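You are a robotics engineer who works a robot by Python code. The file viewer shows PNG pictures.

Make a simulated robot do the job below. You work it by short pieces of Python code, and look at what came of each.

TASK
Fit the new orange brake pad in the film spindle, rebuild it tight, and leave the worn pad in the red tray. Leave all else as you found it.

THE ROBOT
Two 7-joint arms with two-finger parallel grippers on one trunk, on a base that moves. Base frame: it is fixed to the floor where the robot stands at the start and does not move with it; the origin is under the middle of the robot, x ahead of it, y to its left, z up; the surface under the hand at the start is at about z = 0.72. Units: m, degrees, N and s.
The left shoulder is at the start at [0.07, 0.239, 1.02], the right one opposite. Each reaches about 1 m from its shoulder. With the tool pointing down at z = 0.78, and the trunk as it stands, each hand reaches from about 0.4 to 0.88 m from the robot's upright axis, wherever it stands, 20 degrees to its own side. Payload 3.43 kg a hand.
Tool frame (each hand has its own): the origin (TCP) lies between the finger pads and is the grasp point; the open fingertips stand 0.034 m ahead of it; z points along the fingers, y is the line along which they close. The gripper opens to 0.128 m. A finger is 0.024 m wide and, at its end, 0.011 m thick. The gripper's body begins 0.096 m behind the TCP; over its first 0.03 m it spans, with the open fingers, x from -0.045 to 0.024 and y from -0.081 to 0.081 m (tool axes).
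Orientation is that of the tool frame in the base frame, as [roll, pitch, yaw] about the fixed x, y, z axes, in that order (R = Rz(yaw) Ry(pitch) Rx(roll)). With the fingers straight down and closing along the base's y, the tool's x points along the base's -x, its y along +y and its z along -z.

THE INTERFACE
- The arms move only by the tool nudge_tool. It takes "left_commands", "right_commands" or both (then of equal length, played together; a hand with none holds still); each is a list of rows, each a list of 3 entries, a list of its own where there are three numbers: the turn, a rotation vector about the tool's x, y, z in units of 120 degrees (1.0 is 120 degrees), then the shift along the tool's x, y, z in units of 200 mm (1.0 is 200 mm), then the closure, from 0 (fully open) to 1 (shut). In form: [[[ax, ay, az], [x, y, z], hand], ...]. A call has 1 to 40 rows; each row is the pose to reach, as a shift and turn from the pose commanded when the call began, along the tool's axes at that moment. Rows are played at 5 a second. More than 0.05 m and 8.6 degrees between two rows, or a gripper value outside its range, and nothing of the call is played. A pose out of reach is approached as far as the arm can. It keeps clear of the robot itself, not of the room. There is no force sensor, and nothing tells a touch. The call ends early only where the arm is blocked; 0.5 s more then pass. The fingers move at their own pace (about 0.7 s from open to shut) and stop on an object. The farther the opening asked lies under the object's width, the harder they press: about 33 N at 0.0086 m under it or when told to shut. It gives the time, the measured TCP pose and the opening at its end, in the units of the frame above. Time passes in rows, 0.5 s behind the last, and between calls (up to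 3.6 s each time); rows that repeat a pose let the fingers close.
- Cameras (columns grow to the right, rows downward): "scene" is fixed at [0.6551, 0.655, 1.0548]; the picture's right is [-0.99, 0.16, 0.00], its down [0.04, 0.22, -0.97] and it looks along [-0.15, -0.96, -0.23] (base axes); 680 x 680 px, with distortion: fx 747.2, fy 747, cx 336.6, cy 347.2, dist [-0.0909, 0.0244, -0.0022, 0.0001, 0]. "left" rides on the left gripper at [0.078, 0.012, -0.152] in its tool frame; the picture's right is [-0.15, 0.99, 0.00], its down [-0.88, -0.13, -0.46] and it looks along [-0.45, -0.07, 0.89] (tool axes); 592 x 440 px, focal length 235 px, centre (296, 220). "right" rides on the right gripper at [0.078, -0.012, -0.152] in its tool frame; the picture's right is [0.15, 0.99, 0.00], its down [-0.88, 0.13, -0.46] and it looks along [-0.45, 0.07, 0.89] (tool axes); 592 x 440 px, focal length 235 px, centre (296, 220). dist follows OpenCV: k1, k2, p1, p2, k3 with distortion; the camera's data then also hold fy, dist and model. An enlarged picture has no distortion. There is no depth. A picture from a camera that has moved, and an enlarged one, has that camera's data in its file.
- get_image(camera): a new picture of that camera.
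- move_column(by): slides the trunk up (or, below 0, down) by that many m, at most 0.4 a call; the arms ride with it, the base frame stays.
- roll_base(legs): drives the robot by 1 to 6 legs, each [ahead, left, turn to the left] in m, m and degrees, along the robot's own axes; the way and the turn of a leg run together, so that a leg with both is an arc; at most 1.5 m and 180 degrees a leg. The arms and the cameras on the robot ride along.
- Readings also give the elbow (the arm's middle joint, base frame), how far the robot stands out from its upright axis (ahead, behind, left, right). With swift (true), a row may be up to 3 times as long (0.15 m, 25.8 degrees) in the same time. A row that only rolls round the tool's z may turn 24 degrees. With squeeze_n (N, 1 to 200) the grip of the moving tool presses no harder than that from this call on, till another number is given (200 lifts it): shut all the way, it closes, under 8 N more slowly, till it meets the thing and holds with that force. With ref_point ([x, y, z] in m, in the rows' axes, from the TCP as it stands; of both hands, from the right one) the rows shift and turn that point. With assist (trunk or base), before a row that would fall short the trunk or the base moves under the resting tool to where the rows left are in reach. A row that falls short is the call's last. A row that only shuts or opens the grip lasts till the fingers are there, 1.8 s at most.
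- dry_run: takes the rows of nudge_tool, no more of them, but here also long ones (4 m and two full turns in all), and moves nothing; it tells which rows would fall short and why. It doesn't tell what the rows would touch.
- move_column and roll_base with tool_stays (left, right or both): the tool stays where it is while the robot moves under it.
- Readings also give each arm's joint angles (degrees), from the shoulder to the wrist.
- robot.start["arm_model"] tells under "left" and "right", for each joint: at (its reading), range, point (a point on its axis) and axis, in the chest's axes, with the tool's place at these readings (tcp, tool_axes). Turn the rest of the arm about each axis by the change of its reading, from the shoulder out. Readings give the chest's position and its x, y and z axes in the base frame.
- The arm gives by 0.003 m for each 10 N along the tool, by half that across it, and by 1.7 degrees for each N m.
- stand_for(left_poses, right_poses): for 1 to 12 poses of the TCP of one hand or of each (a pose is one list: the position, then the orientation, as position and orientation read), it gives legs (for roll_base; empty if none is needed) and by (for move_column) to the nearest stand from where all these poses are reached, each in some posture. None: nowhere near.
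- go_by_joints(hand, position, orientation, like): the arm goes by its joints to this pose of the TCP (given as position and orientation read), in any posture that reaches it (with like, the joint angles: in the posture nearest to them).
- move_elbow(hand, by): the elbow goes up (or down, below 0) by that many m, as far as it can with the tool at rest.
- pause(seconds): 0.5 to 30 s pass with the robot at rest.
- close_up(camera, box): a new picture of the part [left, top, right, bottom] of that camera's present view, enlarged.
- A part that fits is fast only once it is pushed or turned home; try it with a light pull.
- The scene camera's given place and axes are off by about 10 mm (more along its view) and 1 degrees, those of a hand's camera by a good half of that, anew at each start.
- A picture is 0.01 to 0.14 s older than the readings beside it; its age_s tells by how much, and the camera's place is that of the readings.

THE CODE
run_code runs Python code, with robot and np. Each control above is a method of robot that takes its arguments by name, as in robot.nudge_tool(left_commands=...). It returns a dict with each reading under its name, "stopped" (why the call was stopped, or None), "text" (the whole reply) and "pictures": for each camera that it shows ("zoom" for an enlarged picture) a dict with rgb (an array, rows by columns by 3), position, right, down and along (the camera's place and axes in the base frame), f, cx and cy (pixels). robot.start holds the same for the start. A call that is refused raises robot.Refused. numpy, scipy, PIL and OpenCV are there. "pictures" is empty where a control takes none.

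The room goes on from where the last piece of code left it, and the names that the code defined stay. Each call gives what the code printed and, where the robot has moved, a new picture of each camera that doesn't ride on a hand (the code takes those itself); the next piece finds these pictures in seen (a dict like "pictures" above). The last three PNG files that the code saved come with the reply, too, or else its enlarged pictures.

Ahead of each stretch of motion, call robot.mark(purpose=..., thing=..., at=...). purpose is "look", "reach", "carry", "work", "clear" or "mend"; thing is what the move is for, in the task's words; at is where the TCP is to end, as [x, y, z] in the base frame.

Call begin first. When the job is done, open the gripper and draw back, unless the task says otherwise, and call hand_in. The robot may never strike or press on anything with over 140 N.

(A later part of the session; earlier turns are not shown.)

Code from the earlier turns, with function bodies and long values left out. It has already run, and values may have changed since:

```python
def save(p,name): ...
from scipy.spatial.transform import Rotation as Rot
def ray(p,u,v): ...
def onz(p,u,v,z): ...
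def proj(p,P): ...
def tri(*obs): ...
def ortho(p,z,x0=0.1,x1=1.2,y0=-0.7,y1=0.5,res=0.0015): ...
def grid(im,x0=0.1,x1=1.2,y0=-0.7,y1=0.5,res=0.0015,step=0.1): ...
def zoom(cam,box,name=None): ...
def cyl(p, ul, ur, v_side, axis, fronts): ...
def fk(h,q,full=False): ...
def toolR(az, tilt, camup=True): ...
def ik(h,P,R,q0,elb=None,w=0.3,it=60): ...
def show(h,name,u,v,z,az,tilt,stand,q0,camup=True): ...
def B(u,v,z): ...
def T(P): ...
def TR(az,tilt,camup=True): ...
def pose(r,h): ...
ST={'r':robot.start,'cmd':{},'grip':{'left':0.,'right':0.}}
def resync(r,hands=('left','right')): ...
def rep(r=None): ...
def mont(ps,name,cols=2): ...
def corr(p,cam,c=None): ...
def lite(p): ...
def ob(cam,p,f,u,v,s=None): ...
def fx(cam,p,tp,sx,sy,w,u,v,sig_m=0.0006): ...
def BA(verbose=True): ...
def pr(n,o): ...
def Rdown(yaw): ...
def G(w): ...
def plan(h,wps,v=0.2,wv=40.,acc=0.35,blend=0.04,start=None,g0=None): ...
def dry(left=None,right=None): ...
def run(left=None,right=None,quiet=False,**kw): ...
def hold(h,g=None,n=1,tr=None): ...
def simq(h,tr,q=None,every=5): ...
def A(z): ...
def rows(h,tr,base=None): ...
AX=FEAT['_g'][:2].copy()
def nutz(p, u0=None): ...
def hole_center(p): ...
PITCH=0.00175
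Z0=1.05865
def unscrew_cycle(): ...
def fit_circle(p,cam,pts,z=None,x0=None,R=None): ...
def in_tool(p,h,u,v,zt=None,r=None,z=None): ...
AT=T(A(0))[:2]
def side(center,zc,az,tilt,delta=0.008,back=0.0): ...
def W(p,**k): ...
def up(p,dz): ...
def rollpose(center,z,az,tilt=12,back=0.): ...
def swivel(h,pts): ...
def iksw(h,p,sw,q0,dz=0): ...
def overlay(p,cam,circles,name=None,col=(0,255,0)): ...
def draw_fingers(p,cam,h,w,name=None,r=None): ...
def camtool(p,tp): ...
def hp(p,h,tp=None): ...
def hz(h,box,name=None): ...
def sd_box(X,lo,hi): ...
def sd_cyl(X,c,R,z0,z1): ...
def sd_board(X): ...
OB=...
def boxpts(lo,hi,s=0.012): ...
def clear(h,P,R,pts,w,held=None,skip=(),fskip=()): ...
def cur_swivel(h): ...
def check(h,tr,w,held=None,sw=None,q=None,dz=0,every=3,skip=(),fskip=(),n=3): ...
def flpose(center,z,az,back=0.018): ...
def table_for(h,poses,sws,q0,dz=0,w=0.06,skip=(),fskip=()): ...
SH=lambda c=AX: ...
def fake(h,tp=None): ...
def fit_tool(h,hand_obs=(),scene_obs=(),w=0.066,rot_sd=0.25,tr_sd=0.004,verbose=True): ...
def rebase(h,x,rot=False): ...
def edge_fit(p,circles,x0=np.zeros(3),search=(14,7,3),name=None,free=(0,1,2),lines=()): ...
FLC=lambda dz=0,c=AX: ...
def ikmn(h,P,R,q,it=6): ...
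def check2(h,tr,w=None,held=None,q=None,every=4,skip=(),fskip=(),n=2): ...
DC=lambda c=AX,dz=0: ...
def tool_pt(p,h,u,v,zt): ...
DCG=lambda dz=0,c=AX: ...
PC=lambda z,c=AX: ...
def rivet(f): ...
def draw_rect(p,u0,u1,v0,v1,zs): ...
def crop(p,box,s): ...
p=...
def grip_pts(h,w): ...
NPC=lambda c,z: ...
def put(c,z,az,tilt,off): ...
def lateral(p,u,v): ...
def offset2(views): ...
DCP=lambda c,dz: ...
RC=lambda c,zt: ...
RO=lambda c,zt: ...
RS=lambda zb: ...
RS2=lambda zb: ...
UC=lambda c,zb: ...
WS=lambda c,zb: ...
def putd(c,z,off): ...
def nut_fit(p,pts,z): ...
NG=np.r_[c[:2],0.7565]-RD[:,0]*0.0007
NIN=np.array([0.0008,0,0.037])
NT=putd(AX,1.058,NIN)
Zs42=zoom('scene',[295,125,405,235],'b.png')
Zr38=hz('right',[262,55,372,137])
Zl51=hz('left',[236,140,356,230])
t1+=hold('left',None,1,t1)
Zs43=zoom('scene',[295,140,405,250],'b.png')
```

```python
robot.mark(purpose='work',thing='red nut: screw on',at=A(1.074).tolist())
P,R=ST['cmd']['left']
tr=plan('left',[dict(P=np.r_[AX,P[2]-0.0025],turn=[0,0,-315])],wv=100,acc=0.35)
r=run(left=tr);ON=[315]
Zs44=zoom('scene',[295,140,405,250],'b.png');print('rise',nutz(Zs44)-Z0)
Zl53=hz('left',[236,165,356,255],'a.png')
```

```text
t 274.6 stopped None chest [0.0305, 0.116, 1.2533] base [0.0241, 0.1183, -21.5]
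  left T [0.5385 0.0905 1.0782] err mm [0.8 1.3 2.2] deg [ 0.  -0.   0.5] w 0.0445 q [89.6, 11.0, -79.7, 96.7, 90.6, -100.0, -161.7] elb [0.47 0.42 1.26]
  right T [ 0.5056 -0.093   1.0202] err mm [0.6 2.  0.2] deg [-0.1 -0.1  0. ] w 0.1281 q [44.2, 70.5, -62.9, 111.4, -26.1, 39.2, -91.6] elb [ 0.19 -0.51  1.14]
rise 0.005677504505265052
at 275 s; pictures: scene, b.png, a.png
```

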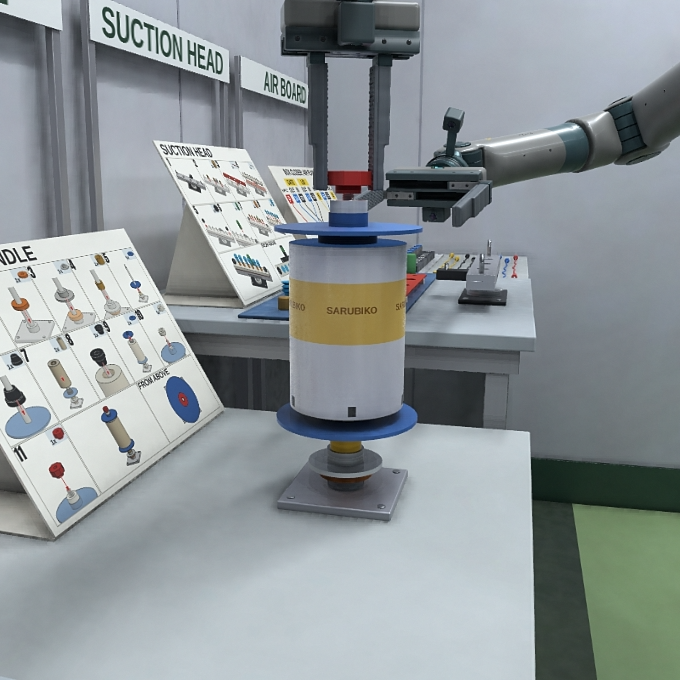

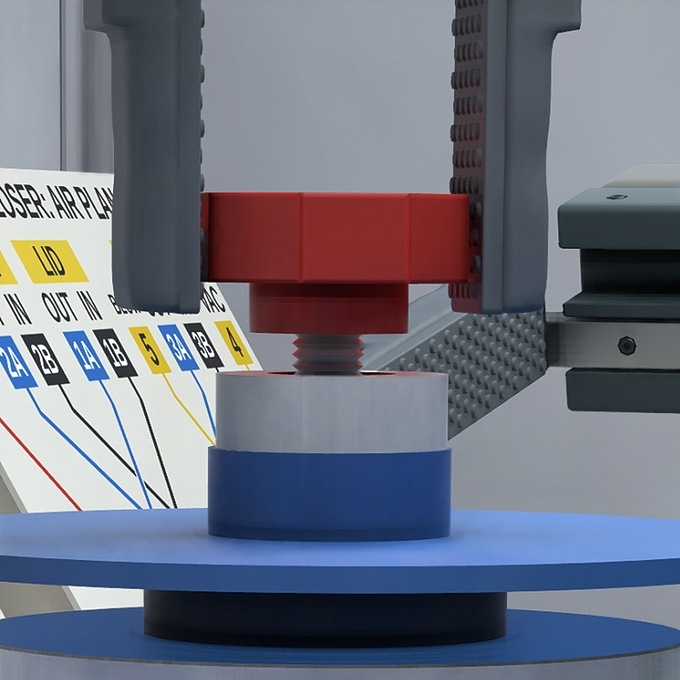

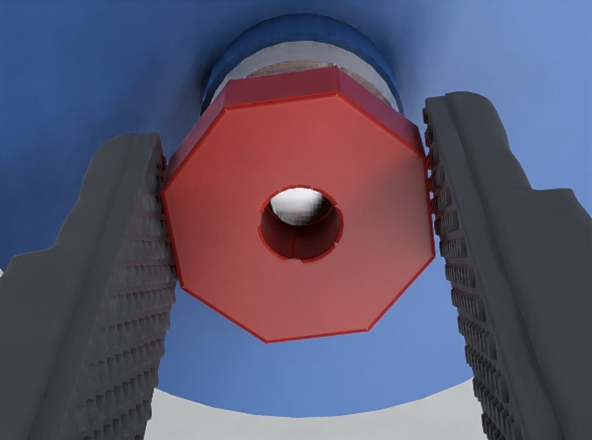

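```python
import inspect
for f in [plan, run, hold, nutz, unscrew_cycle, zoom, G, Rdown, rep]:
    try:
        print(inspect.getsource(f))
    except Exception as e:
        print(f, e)
print(ST['cmd']['left'], ST['grip'], ON, Z0, PITCH)
p=zoom('scene',[295,140,405,250],'n0')
print(nutz(p)-Z0)
```

```text
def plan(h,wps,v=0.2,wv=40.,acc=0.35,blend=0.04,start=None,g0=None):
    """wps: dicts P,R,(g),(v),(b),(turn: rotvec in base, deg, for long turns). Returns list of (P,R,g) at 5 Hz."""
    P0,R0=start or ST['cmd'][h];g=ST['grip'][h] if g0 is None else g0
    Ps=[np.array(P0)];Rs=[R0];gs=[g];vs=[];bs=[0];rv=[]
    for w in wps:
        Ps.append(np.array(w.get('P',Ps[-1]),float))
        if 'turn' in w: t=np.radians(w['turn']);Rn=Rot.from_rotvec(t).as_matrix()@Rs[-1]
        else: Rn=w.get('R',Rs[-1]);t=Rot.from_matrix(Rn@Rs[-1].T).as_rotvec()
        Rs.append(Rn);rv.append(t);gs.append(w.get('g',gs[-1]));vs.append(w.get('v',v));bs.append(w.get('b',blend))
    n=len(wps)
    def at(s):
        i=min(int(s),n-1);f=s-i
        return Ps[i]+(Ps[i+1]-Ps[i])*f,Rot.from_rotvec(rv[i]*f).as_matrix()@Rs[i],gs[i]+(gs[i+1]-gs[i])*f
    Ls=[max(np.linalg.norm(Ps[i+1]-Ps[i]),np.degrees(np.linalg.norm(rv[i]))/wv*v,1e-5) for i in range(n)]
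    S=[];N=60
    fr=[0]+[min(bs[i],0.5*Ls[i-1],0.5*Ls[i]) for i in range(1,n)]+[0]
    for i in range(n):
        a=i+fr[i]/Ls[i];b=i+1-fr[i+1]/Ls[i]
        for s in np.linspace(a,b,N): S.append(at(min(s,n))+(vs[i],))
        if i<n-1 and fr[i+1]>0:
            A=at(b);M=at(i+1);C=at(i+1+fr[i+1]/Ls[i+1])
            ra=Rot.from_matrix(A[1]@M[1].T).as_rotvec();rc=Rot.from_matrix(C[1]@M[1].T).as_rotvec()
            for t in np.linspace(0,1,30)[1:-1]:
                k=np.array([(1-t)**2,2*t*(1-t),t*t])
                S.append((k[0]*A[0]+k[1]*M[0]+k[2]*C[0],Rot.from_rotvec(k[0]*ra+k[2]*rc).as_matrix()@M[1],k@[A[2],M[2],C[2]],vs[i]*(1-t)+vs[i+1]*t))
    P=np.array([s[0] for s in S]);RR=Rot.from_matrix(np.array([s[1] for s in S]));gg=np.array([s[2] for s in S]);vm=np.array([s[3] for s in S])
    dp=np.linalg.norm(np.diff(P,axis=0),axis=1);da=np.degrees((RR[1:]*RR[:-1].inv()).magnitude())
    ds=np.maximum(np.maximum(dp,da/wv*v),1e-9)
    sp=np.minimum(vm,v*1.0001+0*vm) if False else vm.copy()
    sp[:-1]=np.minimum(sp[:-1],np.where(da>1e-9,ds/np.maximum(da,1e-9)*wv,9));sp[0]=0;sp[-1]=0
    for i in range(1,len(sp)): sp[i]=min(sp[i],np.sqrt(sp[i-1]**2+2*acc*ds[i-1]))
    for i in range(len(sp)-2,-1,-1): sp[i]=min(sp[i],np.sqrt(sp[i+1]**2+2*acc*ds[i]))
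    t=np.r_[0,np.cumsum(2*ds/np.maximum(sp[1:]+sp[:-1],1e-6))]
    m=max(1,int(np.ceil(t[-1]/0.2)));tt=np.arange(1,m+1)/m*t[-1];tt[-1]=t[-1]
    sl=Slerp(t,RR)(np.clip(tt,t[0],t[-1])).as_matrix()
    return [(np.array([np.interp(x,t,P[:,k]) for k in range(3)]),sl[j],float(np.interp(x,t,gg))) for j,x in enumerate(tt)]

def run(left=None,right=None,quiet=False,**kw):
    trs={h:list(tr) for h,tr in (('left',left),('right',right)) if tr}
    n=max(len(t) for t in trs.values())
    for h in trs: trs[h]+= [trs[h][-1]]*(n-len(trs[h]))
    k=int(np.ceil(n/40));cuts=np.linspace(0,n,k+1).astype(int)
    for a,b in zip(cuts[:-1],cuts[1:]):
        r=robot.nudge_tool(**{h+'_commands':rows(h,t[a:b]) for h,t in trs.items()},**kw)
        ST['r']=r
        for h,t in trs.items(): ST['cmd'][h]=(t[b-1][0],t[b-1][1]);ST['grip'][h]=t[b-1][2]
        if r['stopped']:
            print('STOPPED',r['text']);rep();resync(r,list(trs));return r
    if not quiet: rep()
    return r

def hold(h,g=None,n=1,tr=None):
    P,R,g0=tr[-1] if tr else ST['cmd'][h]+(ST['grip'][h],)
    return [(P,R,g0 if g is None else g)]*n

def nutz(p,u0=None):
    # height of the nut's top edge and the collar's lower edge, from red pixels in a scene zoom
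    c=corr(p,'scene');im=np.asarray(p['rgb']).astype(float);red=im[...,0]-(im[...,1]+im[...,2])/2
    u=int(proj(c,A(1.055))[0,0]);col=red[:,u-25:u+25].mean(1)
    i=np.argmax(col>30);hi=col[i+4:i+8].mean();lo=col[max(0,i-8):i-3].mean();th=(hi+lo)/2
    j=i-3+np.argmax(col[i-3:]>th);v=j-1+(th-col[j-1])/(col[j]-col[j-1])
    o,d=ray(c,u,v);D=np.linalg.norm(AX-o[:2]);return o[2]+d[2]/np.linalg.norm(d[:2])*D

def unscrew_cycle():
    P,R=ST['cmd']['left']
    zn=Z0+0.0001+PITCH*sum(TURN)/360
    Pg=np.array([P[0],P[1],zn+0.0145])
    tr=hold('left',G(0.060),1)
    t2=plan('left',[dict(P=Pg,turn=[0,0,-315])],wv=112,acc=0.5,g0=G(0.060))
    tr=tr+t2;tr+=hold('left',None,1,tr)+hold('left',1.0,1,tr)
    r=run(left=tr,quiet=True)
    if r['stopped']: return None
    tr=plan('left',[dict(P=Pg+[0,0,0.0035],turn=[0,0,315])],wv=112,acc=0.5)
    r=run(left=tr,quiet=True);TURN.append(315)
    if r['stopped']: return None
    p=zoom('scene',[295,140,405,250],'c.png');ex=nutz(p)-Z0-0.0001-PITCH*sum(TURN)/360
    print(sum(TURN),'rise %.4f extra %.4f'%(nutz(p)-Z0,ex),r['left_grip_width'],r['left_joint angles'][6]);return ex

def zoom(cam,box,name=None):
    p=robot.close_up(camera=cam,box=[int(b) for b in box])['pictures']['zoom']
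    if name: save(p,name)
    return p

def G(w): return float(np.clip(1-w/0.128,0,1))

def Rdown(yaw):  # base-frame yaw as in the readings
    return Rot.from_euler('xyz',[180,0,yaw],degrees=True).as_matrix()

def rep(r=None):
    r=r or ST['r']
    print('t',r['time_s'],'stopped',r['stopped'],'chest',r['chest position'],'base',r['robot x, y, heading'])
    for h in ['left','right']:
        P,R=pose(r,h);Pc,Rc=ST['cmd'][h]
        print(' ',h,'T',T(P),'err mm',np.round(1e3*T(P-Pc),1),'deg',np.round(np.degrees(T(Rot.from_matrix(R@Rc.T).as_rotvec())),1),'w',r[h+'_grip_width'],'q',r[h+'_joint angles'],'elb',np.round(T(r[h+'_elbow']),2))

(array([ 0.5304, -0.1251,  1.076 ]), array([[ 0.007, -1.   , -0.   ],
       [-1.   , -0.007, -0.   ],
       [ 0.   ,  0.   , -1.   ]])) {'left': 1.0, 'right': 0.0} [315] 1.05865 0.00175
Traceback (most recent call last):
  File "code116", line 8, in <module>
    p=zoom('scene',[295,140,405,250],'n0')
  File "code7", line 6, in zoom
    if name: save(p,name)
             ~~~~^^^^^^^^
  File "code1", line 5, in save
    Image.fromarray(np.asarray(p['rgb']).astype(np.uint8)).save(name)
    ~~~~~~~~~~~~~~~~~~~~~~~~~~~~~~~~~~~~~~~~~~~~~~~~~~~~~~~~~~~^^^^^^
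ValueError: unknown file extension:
at 275 s; pictures: 419_zoom.png
```

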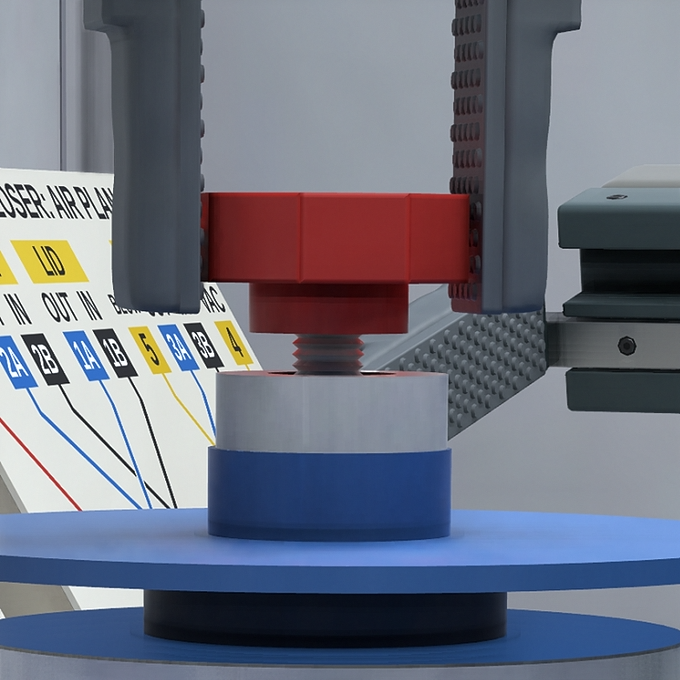

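```python
p=zoom('scene',[295,140,405,250],'n0.png');rise=nutz(p)-Z0;print('rise',rise)
def screw_cycle(deg=315,wv=112,lead=None,back=315):
    global rise
    Pg=np.array([AX[0],AX[1],Z0+rise+0.0140])
    tr=hold('left',G(0.060),1)
    tr=tr+plan('left',[dict(P=Pg,turn=[0,0,back])],wv=112,acc=0.5,g0=G(0.060))
    tr+=hold('left',None,1,tr)+hold('left',1.0,1,tr)
    r=run(left=tr,quiet=True)
    if r['stopped']: return None
    print(' gripped',r['left_grip_width'],r['left_joint angles'][6])
    lead=PITCH*deg/360+0.0005 if lead is None else lead
    tr=plan('left',[dict(P=Pg-[0,0,lead],turn=[0,0,-deg])],wv=wv,acc=0.5)
    r=run(left=tr,quiet=True);ON.append(deg)
    p=zoom('scene',[295,140,405,250],'c.png');r0=rise;rise=nutz(p)-Z0
    print(sum(ON),'rise %.5f sank %.5f (expected %.5f)'%(rise,r0-rise,PITCH*deg/360),r['left_grip_width'],r['left_joint angles'][6]);rep()
    return None if r['stopped'] else rise
robot.mark(purpose='work',thing='spindle nut',at=[AX[0],AX[1],1.074])
screw_cycle()
```

```text
rise 0.005675798715895297
 gripped 0.0444 152.8
630 rise 0.00408 sank 0.00159 (expected 0.00153) 0.0444 -162.0
t 283.9 stopped None chest [0.0314, 0.1147, 1.2462] base [0.0241, 0.1182, -21.5]
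  left T [0.5391 0.0883 1.0759] err mm [ 1.5 -1.  -0.4] deg [-0.4  0.1  0.1] w 0.0444 q [89.7, 11.0, -78.9, 96.8, 90.8, -100.5, -162.0] elb [0.47 0.42 1.25]
  right T [ 0.5063 -0.0943  1.0206] err mm [1.3 0.7 0.6] deg [-0.  -0.1  0. ] w 0.1281 q [45.4, 71.0, -63.4, 112.2, -26.0, 38.9, -90.8] elb [ 0.19 -0.51  1.14]
at 284 s; pictures: scene, n0.png, c.png
```

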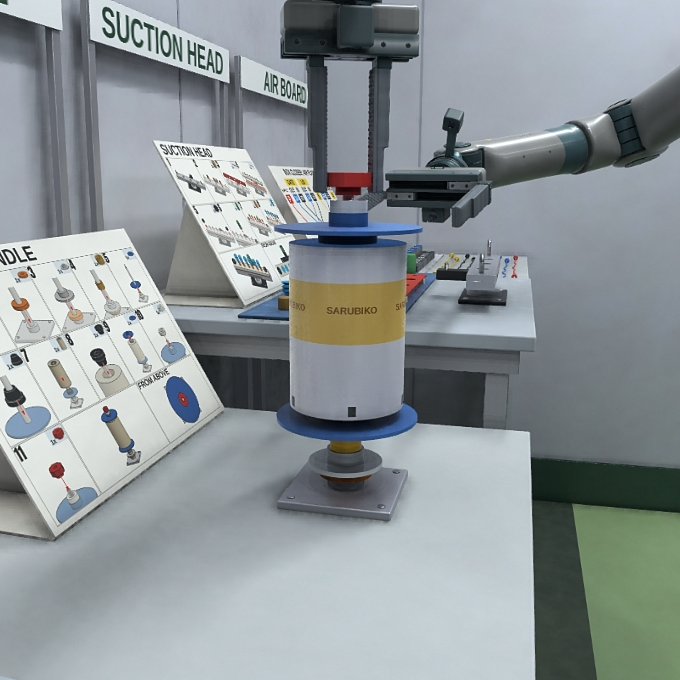

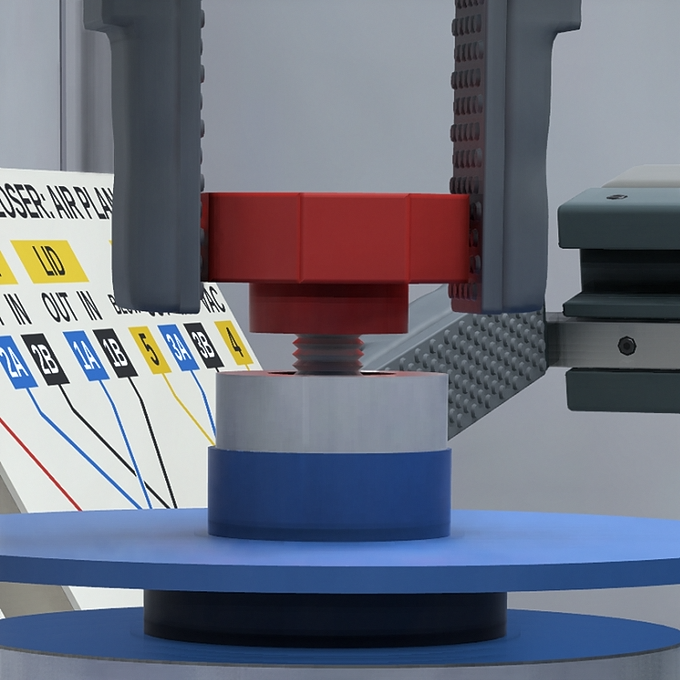

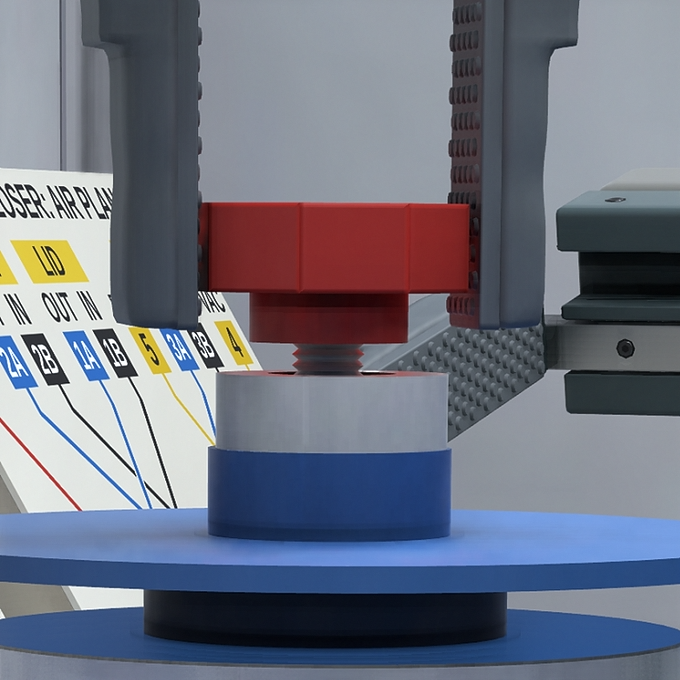

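```python
robot.mark(purpose='work',thing='spindle nut',at=[AX[0],AX[1],1.073])
for k in range(2):
    r0=rise
    x=screw_cycle()
    if x is None or abs((r0-x)-0.00153)>0.0004: break
```

```text
gripped 0.0446 152.7
945 rise 0.00252 sank 0.00156 (expected 0.00153) 0.0443 -161.9
t 293.2 stopped None chest [0.0326, 0.1156, 1.244] base [0.0241, 0.1183, -21.5]
  left T [0.5378 0.0885 1.0744] err mm [ 0.2 -0.7 -0.3] deg [-0.3 -0.3  0.2] w 0.0443 q [90.3, 11.0, -79.7, 96.8, 91.1, -99.9, -161.9] elb [0.47 0.42 1.26]
  right T [ 0.5053 -0.0954  1.0198] err mm [ 0.3 -0.4 -0.2] deg [-0.  -0.1  0.1] w 0.1281 q [46.4, 71.2, -64.4, 112.2, -25.5, 38.8, -91.1] elb [ 0.19 -0.51  1.14]
 gripped 0.0443 153.0
1260 rise 0.00093 sank 0.00159 (expected 0.00153) 0.0443 -162.0
t 302.8 stopped None chest [0.0313, 0.1165, 1.2492] base [0.0242, 0.1183, -21.5]
  left T [0.5386 0.0901 1.0732] err mm [1.  0.9 0.1] deg [0.1 0.  0.3] w 0.0443 q [89.5, 10.8, -79.7, 96.6, 90.5, -100.3, -162.0] elb [0.47 0.42 1.25]
  right T [ 0.5054 -0.095   1.0198] err mm [ 0.4 -0.  -0.2] deg [-0.1 -0.1  0. ] w 0.1281 q [44.7, 70.7, -62.9, 111.8, -26.1, 39.1, -91.0] elb [ 0.19 -0.51  1.14]
at 303 s; pictures: scene, c.png
```

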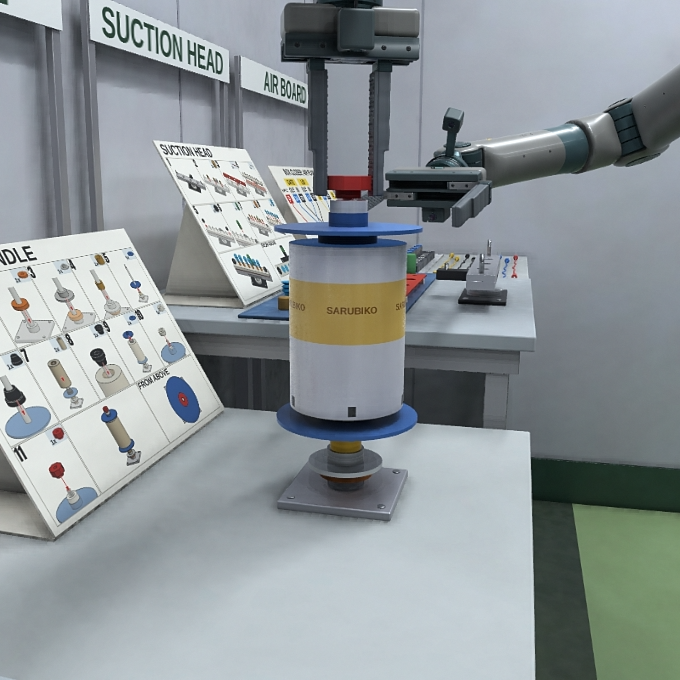

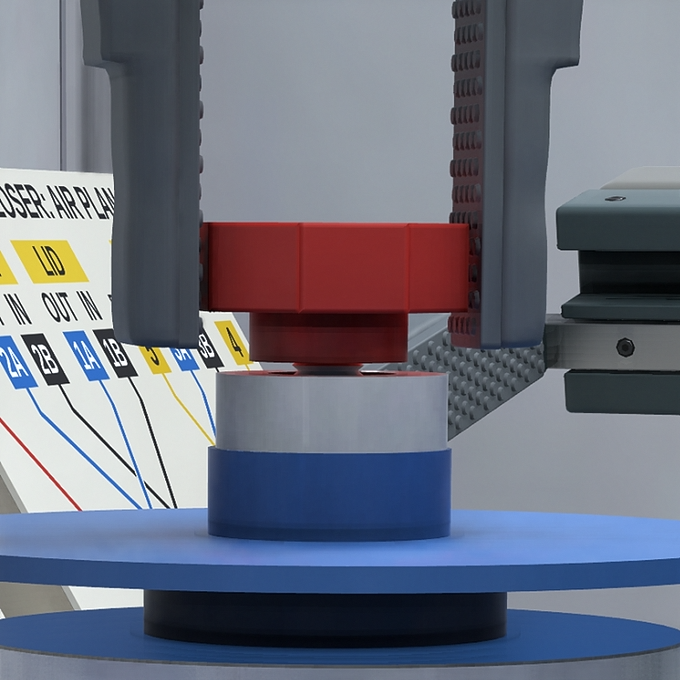

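```python
robot.mark(purpose='work',thing='spindle nut',at=[AX[0],AX[1],1.072])
screw_cycle(deg=180,wv=90)
def lag():
    r=ST['r'];P,R=pose(r,'left');Pc,Rc=ST['cmd']['left']
    return np.degrees(Rot.from_matrix(R@Rc.T).as_rotvec())[2]
print('lag',lag())
```

```text
gripped 0.0442 153.3
1440 rise 0.00003 sank 0.00091 (expected 0.00088) 0.0442 -26.9
t 311.3 stopped None chest [0.0317, 0.117, 1.2489] base [0.0242, 0.1183, -21.5]
  left T [0.5381 0.0914 1.0719] err mm [ 0.5  2.2 -0.3] deg [ 0.4 -0.3  0.1] w 0.0442 q [89.6, 10.8, -79.9, 96.7, 90.4, -100.3, -26.9] elb [0.47 0.42 1.25]
  right T [ 0.5052 -0.095   1.02  ] err mm [ 0.2 -0.   0. ] deg [-0.1 -0.1  0. ] w 0.1281 q [44.8, 70.8, -63.0, 111.8, -26.0, 39.1, -91.0] elb [ 0.19 -0.51  1.14]
lag 0.09956300768233603
at 311 s; pictures: scene, c.png
```

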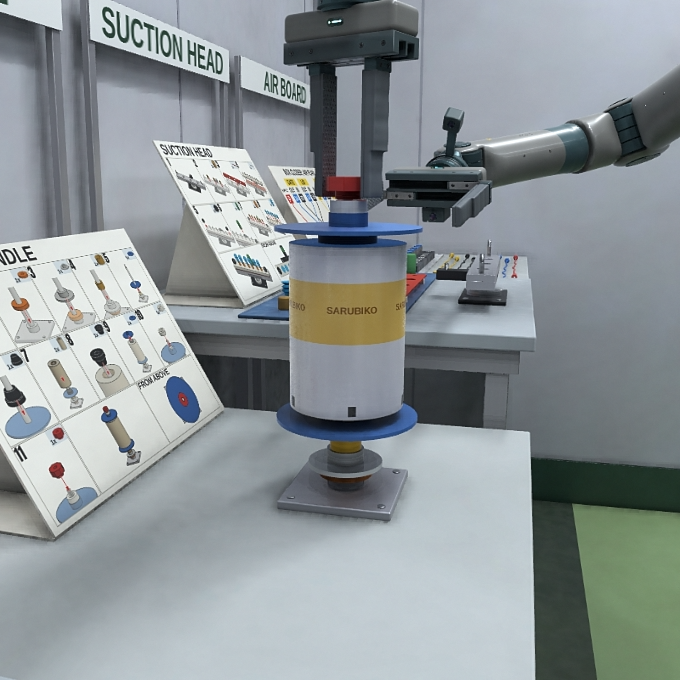

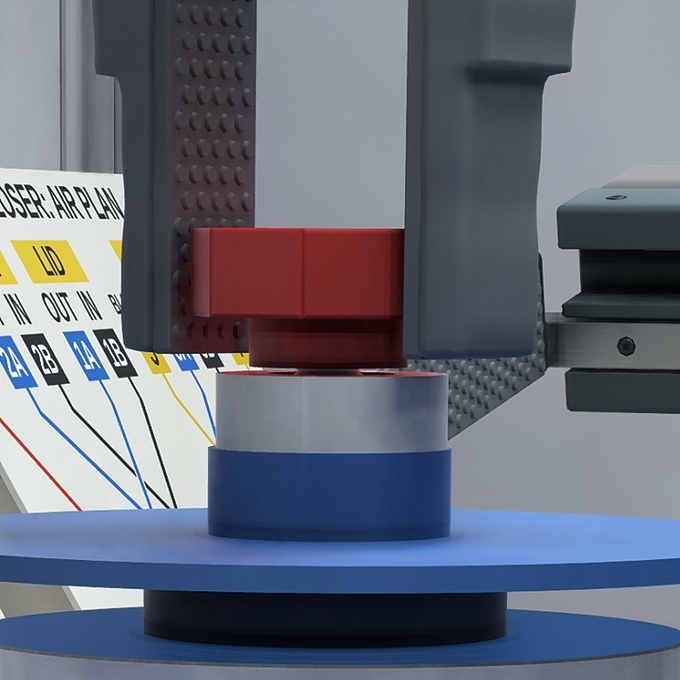

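```python
def facets(p):
    im=np.asarray(p['rgb']).astype(float)
    row=im[250:300,:,0].mean(0)
    return row
def step(deg,wv=25):
    P,R=ST['cmd']['left']
    tr=plan('left',[dict(P=P-[0,0,PITCH*deg/360],turn=[0,0,-deg])],wv=wv,acc=0.5)
    r=run(left=tr,quiet=True);ON.append(deg)
    p=zoom('scene',[295,140,405,250],'c.png')
    print(sum(ON),'rise %.5f'%(nutz(p)-Z0),'lag %.2f'%lag(),'w',r['left_grip_width'],'j7',r['left_joint angles'][6],r['stopped'])
    return p,r
robot.mark(purpose='work',thing='spindle nut',at=[AX[0],AX[1],1.072])
p,r=step(12)
```

```text
1452 rise -0.00002 lag 0.20 w 0.0442 j7 -38.7 None
at 313 s; pictures: scene, c.png
```

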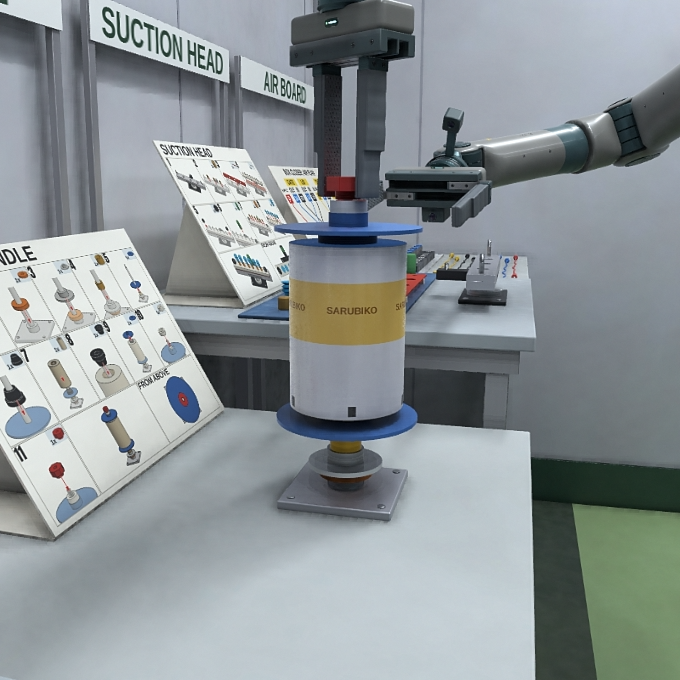

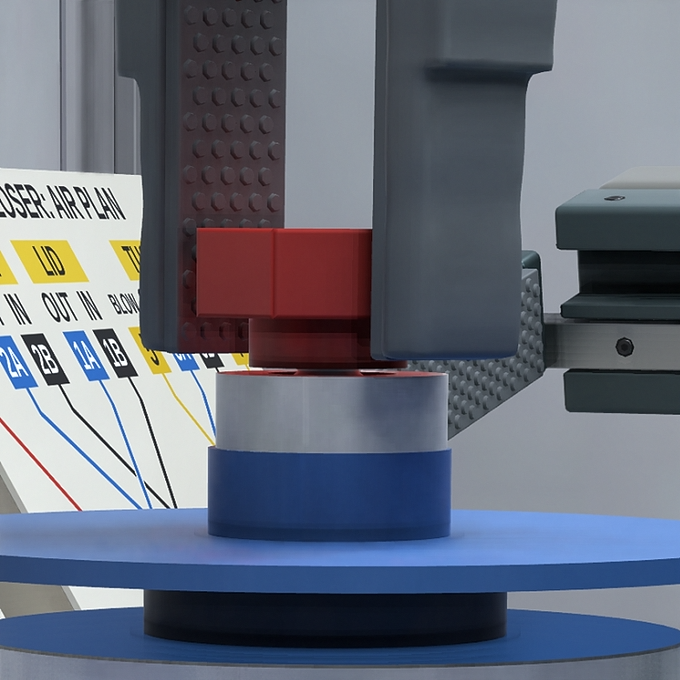

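```python
robot.mark(purpose='work',thing='spindle nut',at=[AX[0],AX[1],1.072])
for k in range(5):
    p,r=step(22,wv=30)
    if r['stopped'] or lag()>0.7 or r['left_grip_width']>0.0450: break
rep()
```

```text
1474 rise -0.02266 lag 0.20 w 0.0441 j7 -60.8 None
1496 rise -0.02264 lag 1.50 w 0.0448 j7 -81.4 None
t 315.8 stopped None chest [0.0302, 0.1154, 1.252] base [0.0242, 0.1183, -21.5]
  left T [0.5358 0.0909 1.0706] err mm [-1.8  1.7 -1.3] deg [0.3 0.1 1.5] w 0.0448 q [89.2, 10.9, -80.0, 96.9, 90.3, -100.2, -81.4] elb [0.47 0.42 1.25]
  right T [ 0.5051 -0.095   1.0201] err mm [ 0.1 -0.   0.1] deg [-0.1 -0.1  0. ] w 0.1281 q [44.6, 70.6, -63.0, 111.6, -26.1, 39.1, -91.3] elb [ 0.19 -0.51  1.14]
at 316 s; pictures: scene, c.png
```

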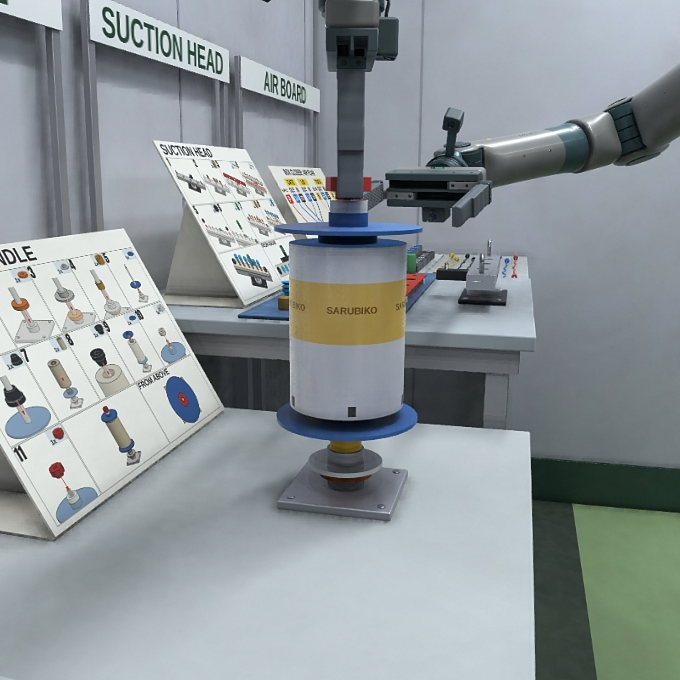

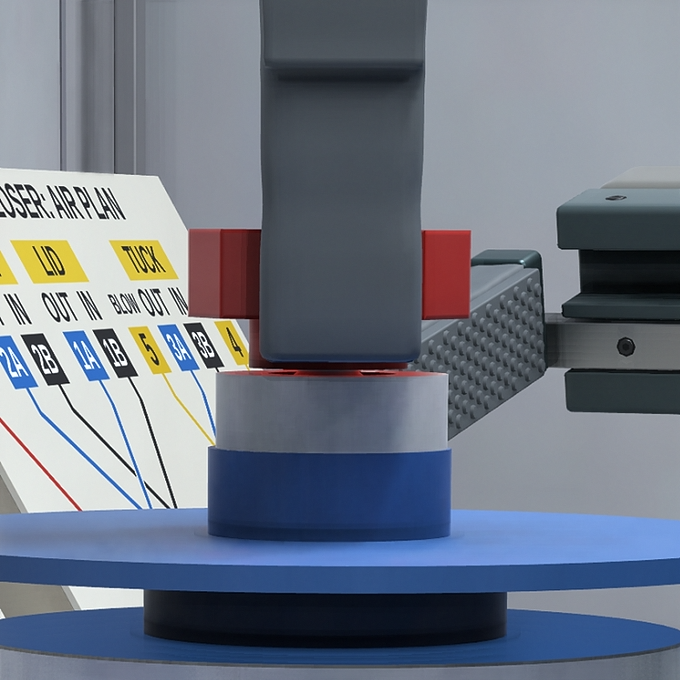

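```python
def edges(p):
    im=np.asarray(p['rgb']).astype(float)[245:305].mean(0)
    red=im[:,0]-(im[:,1]+im[:,2])/2
    idx=np.where(red[150:520]>18)[0]+150
    g=np.abs(np.diff(im[:,0]))
    seg=g[196:250];return idx.min(),idx.max(),196+int(np.argmax(seg)),np.round(im[205:235:2,0]).astype(int).tolist()
pA=zoom('scene',[295,140,405,250],'a.png');print(edges(pA))
robot.mark(purpose='work',thing='spindle nut',at=[AX[0],AX[1],1.072])
pB,r=step(8,wv=20);print(edges(pB))
```

```text
(np.int64(150), np.int64(470), 219, [126, 126, 125, 126, 126, 126, 126, 124, 93, 98, 102, 102, 101, 100, 99])
1504 rise -0.02265 lag 0.90 w 0.0447 j7 -89.9 None
(np.int64(150), np.int64(470), 219, [124, 124, 125, 125, 125, 124, 124, 120, 78, 65, 62, 60, 59, 59, 58])
at 317 s; pictures: scene, a.png, c.png
```

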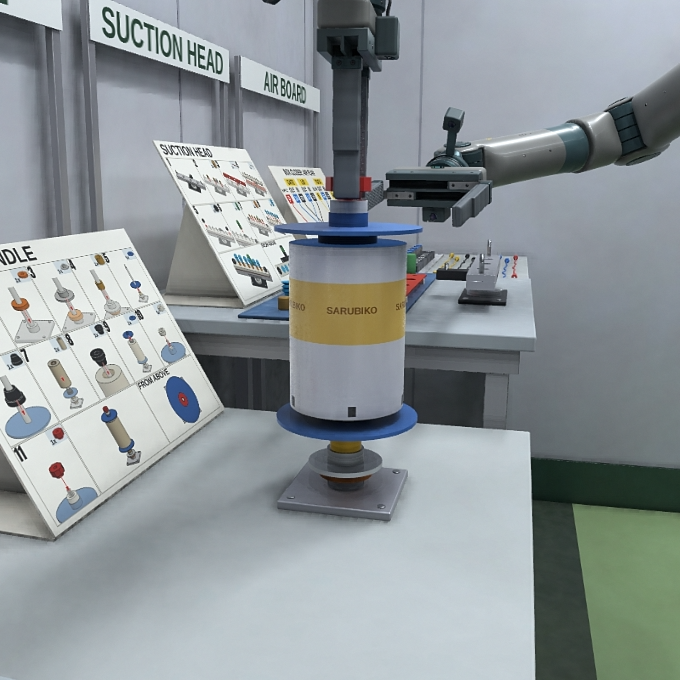

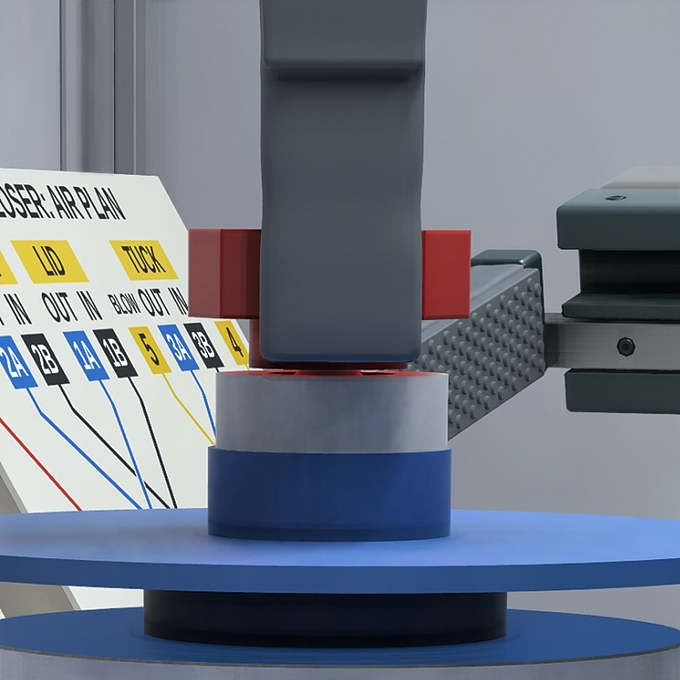

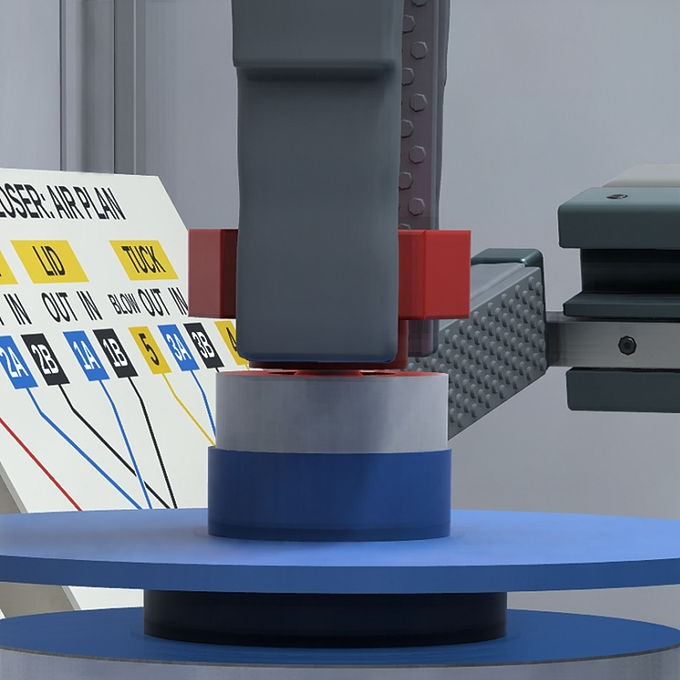

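```python
def topedge(p,u0=425,u1=462):
    im=np.asarray(p['rgb']).astype(float);red=im[...,0]-(im[...,1]+im[...,2])/2
    col=red[:,u0:u1].mean(1);i=200+np.argmax(col[200:]>30);hi=col[i+4:i+8].mean();lo=col[i-8:i-3].mean();th=(hi+lo)/2
    j=i-3+np.argmax(col[i-3:]>th);return j-1+(th-col[j-1])/(col[j]-col[j-1])
print('before',topedge(pB))
P,R=ST['cmd']['left']
robot.mark(purpose='work',thing='spindle nut (light pull check)',at=[P[0],P[1],P[2]+0.004])
r=run(left=plan('left',[dict(P=P+[0,0,0.004])],v=0.02))
pC=zoom('scene',[295,140,405,250],'c.png');print('pulled',topedge(pC),edges(pC))
```

```text
before 229.47633343265792
t 317.8 stopped None chest [0.0305, 0.1179, 1.2508] base [0.0241, 0.1183, -21.5]
  left T [0.5354 0.0912 1.0705] err mm [-2.2  1.9 -5.4] deg [0.4 0.2 1. ] w 0.0447 q [89.1, 10.8, -79.8, 96.9, 90.3, -100.3, -90.1] elb [0.47 0.42 1.25]
  right T [ 0.5052 -0.095   1.0199] err mm [ 0.2 -0.  -0.1] deg [-0.2 -0.1 -0.1] w 0.1281 q [44.6, 70.6, -63.0, 111.5, -26.0, 39.2, -91.4] elb [ 0.19 -0.51  1.14]
pulled 229.4108234421365 (np.int64(150), np.int64(470), 219, [124, 124, 125, 125, 124, 124, 123, 119, 66, 61, 60, 59, 58, 58, 53])
at 318 s; pictures: scene, c.png
```

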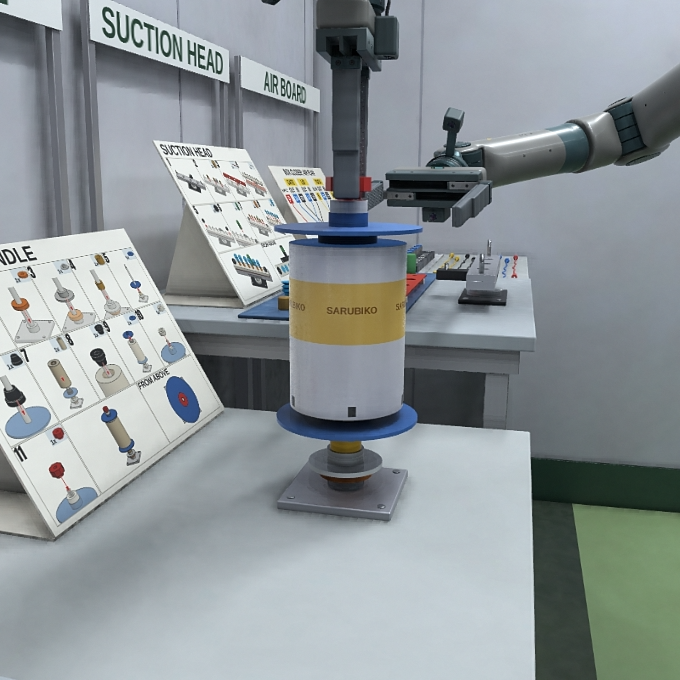

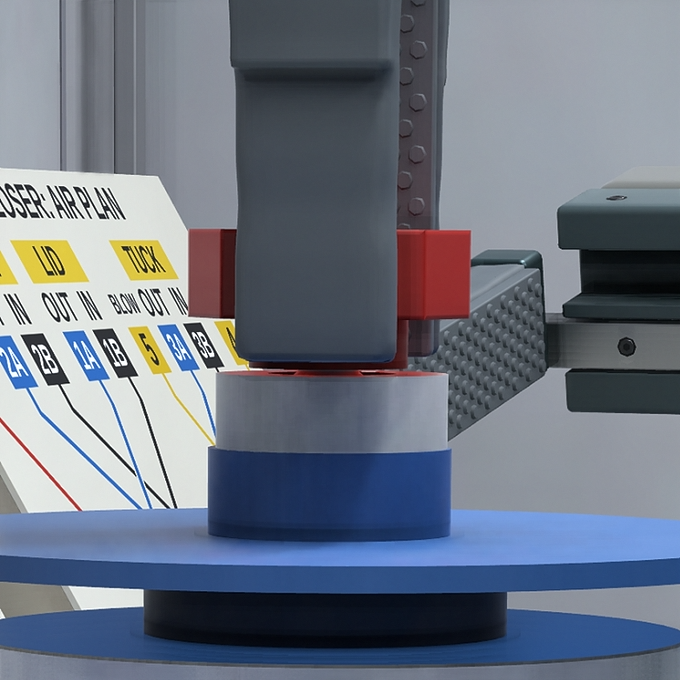

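```python
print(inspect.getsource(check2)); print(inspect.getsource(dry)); print(OB)
for h in ['left','right']:
    P,R=ST['cmd'][h];print(h,T(P),np.round([T(R[:,k]) for k in range(3)],2))
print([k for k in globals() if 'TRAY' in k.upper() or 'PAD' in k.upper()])
```

```text
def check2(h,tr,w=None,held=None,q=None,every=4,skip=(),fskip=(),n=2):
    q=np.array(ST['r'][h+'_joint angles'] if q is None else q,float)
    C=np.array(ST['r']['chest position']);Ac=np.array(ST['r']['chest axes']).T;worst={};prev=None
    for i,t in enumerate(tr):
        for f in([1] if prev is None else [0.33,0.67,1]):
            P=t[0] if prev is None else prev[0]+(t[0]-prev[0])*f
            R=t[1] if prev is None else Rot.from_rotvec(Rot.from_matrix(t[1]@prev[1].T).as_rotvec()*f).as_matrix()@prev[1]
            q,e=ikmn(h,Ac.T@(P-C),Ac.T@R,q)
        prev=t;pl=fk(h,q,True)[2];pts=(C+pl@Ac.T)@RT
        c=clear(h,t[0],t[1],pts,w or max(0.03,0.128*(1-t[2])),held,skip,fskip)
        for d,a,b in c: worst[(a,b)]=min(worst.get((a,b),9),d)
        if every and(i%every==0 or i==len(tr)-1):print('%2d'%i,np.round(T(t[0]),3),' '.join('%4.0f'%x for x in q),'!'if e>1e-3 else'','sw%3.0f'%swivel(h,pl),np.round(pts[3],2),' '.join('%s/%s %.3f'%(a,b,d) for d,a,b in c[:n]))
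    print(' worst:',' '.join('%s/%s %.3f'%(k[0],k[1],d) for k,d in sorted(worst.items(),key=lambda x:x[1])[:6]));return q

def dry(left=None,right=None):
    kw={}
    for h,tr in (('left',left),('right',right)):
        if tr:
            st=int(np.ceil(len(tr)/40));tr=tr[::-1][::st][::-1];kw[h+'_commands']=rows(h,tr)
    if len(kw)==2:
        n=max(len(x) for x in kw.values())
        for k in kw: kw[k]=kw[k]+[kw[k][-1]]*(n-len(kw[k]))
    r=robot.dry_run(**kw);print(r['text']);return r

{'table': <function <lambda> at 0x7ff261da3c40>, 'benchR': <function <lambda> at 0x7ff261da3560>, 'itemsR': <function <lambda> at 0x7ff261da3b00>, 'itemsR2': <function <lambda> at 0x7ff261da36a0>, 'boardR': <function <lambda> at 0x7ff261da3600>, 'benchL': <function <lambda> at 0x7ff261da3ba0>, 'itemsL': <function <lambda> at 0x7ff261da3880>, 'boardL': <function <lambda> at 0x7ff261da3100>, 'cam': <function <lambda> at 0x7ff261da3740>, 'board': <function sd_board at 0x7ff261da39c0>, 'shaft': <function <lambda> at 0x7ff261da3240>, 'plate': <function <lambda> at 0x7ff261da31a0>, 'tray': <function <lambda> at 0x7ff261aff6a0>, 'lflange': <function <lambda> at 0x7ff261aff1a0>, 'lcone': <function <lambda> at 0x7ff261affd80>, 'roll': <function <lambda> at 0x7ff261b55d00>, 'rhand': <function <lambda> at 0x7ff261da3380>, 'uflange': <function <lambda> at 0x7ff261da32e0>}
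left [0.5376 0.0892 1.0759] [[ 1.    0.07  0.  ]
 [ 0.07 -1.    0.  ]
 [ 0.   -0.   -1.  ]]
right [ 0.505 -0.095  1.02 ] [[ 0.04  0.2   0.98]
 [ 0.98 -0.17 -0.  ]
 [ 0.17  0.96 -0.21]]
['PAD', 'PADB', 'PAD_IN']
at 318 s; pictures: none, as the robot has not moved
```

```python
PL,RL=ST['cmd']['left'];PR,RR_=ST['cmd']['right']
tl=[(PL-[0,0,0.003],RL,G(0.062))]*2
tl=tl+plan('left',[dict(P=PL+[0,0,0.065],g=G(0.10),b=0.025),dict(P=B(0.47,0.25,1.16),g=0.0)],v=0.2,start=(PL-[0,0,0.003],RL),g0=G(0.062))
trr=hold('right',0.0,2)+plan('right',[dict(P=B(0.455,-0.155,1.06))],v=0.1)
check2('left',tl,skip=('shaft','lflange','lcone','roll','uflange','rhand'),every=3)
check2('right',trr,skip=('lflange','lcone','roll','uflange','rhand'),every=3)
dry(left=tl,right=trr);print(len(tl),len(trr))
```

```text
0 [0.538 0.089 1.073]   89   10  -80   95   90 -100  -92  sw  8 [0.47 0.42 1.25] finger/benchR 0.295 finger/plate 0.307
 3 [0.538 0.089 1.099]   91   10  -78   95   92 -102  -92  sw  8 [0.47 0.41 1.27] finger/benchR 0.307 upper/boardL 0.319
 6 [0.508 0.16  1.149]   94   19  -74  105   99 -105  -90  sw 10 [0.46 0.48 1.29] upper/boardL 0.306 upper/cam 0.311
 9 [0.473 0.244 1.159]   94   31  -71  116  103 -107  -89  sw 11 [0.42 0.56 1.29] upper/cam 0.236 fore/cam 0.250
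10 [0.47 0.25 1.16]   94   32  -71  117  103 -107  -89  sw 11 [0.42 0.57 1.29] upper/cam 0.230 fore/cam 0.244
 worst: upper/cam 0.230 fore/cam 0.244 finger/benchR 0.295 upper/boardL 0.302 finger/plate 0.307 upper/itemsL 0.310
 0 [ 0.505 -0.095  1.02 ]   45   70  -63  110  -26   40  -92  sw -1 [ 0.19 -0.51  1.14] fore/itemsR2 0.083 wrist/itemsR2 0.085
 3 [ 0.491 -0.112  1.031]   43   73  -62  112  -24   41  -93  sw -3 [ 0.17 -0.52  1.15] wrist/itemsR2 0.093 fore/itemsR2 0.094
 6 [ 0.459 -0.15   1.057]   41   81  -59  115  -17   45  -97  sw -7 [ 0.13 -0.53  1.19] body/itemsR2 0.110 wrist/itemsR2 0.115
 7 [ 0.455 -0.155  1.06 ]   41   82  -59  115  -16   45  -98  sw -8 [ 0.13 -0.54  1.2 ] body/itemsR2 0.112 wrist/itemsR2 0.118
 worst: fore/itemsR2 0.083 wrist/itemsR2 0.085 body/itemsR2 0.097 body/itemsR 0.126 wrist/itemsR 0.133 finger/itemsR2 0.137
every row is in reach
11 8
at 318 s; pictures: scene
```

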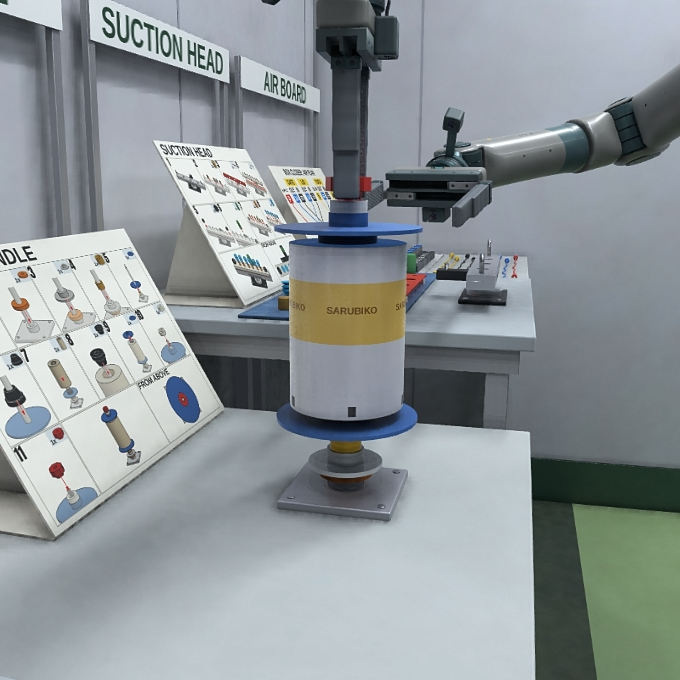

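```python
tl=[(PL-[0,0,0.003],RL,1.0),(PL-[0,0,0.003],RL,G(0.062))]+tl[2:]
robot.mark(purpose='clear',thing='spindle nut',at=[float(x) for x in B(0.47,0.25,1.16)])
r=run(left=tl,right=trr)
p=zoom('scene',[295,140,405,250],'c.png');print('rise',nutz(p)-Z0)
pl_=robot.get_image(camera='left')['pictures']['left'];save(pl_,'l.png')
p2=zoom('scene',[270,390,430,550],'d.png')
```

```text
t 321.2 stopped None chest [0.032, 0.1174, 1.252] base [0.0242, 0.1183, -21.5]
  left T [0.4696 0.2493 1.1601] err mm [-0.4 -0.7  0.1] deg [ 0.2 -0.2  0.1] w 0.1268 q [100.8, 33.4, -79.0, 117.8, 105.7, -100.6, -90.1] elb [0.41 0.58 1.33]
  right T [ 0.4548 -0.1549  1.06  ] err mm [-0.2  0.1  0. ] deg [-0.  -0.1  0.1] w 0.1281 q [40.4, 82.8, -59.3, 116.1, -16.4, 44.5, -98.3] elb [ 0.13 -0.54  1.2 ]
rise -0.00018499047287567905
at 321 s; pictures: scene, c.png, l.png, d.png
```

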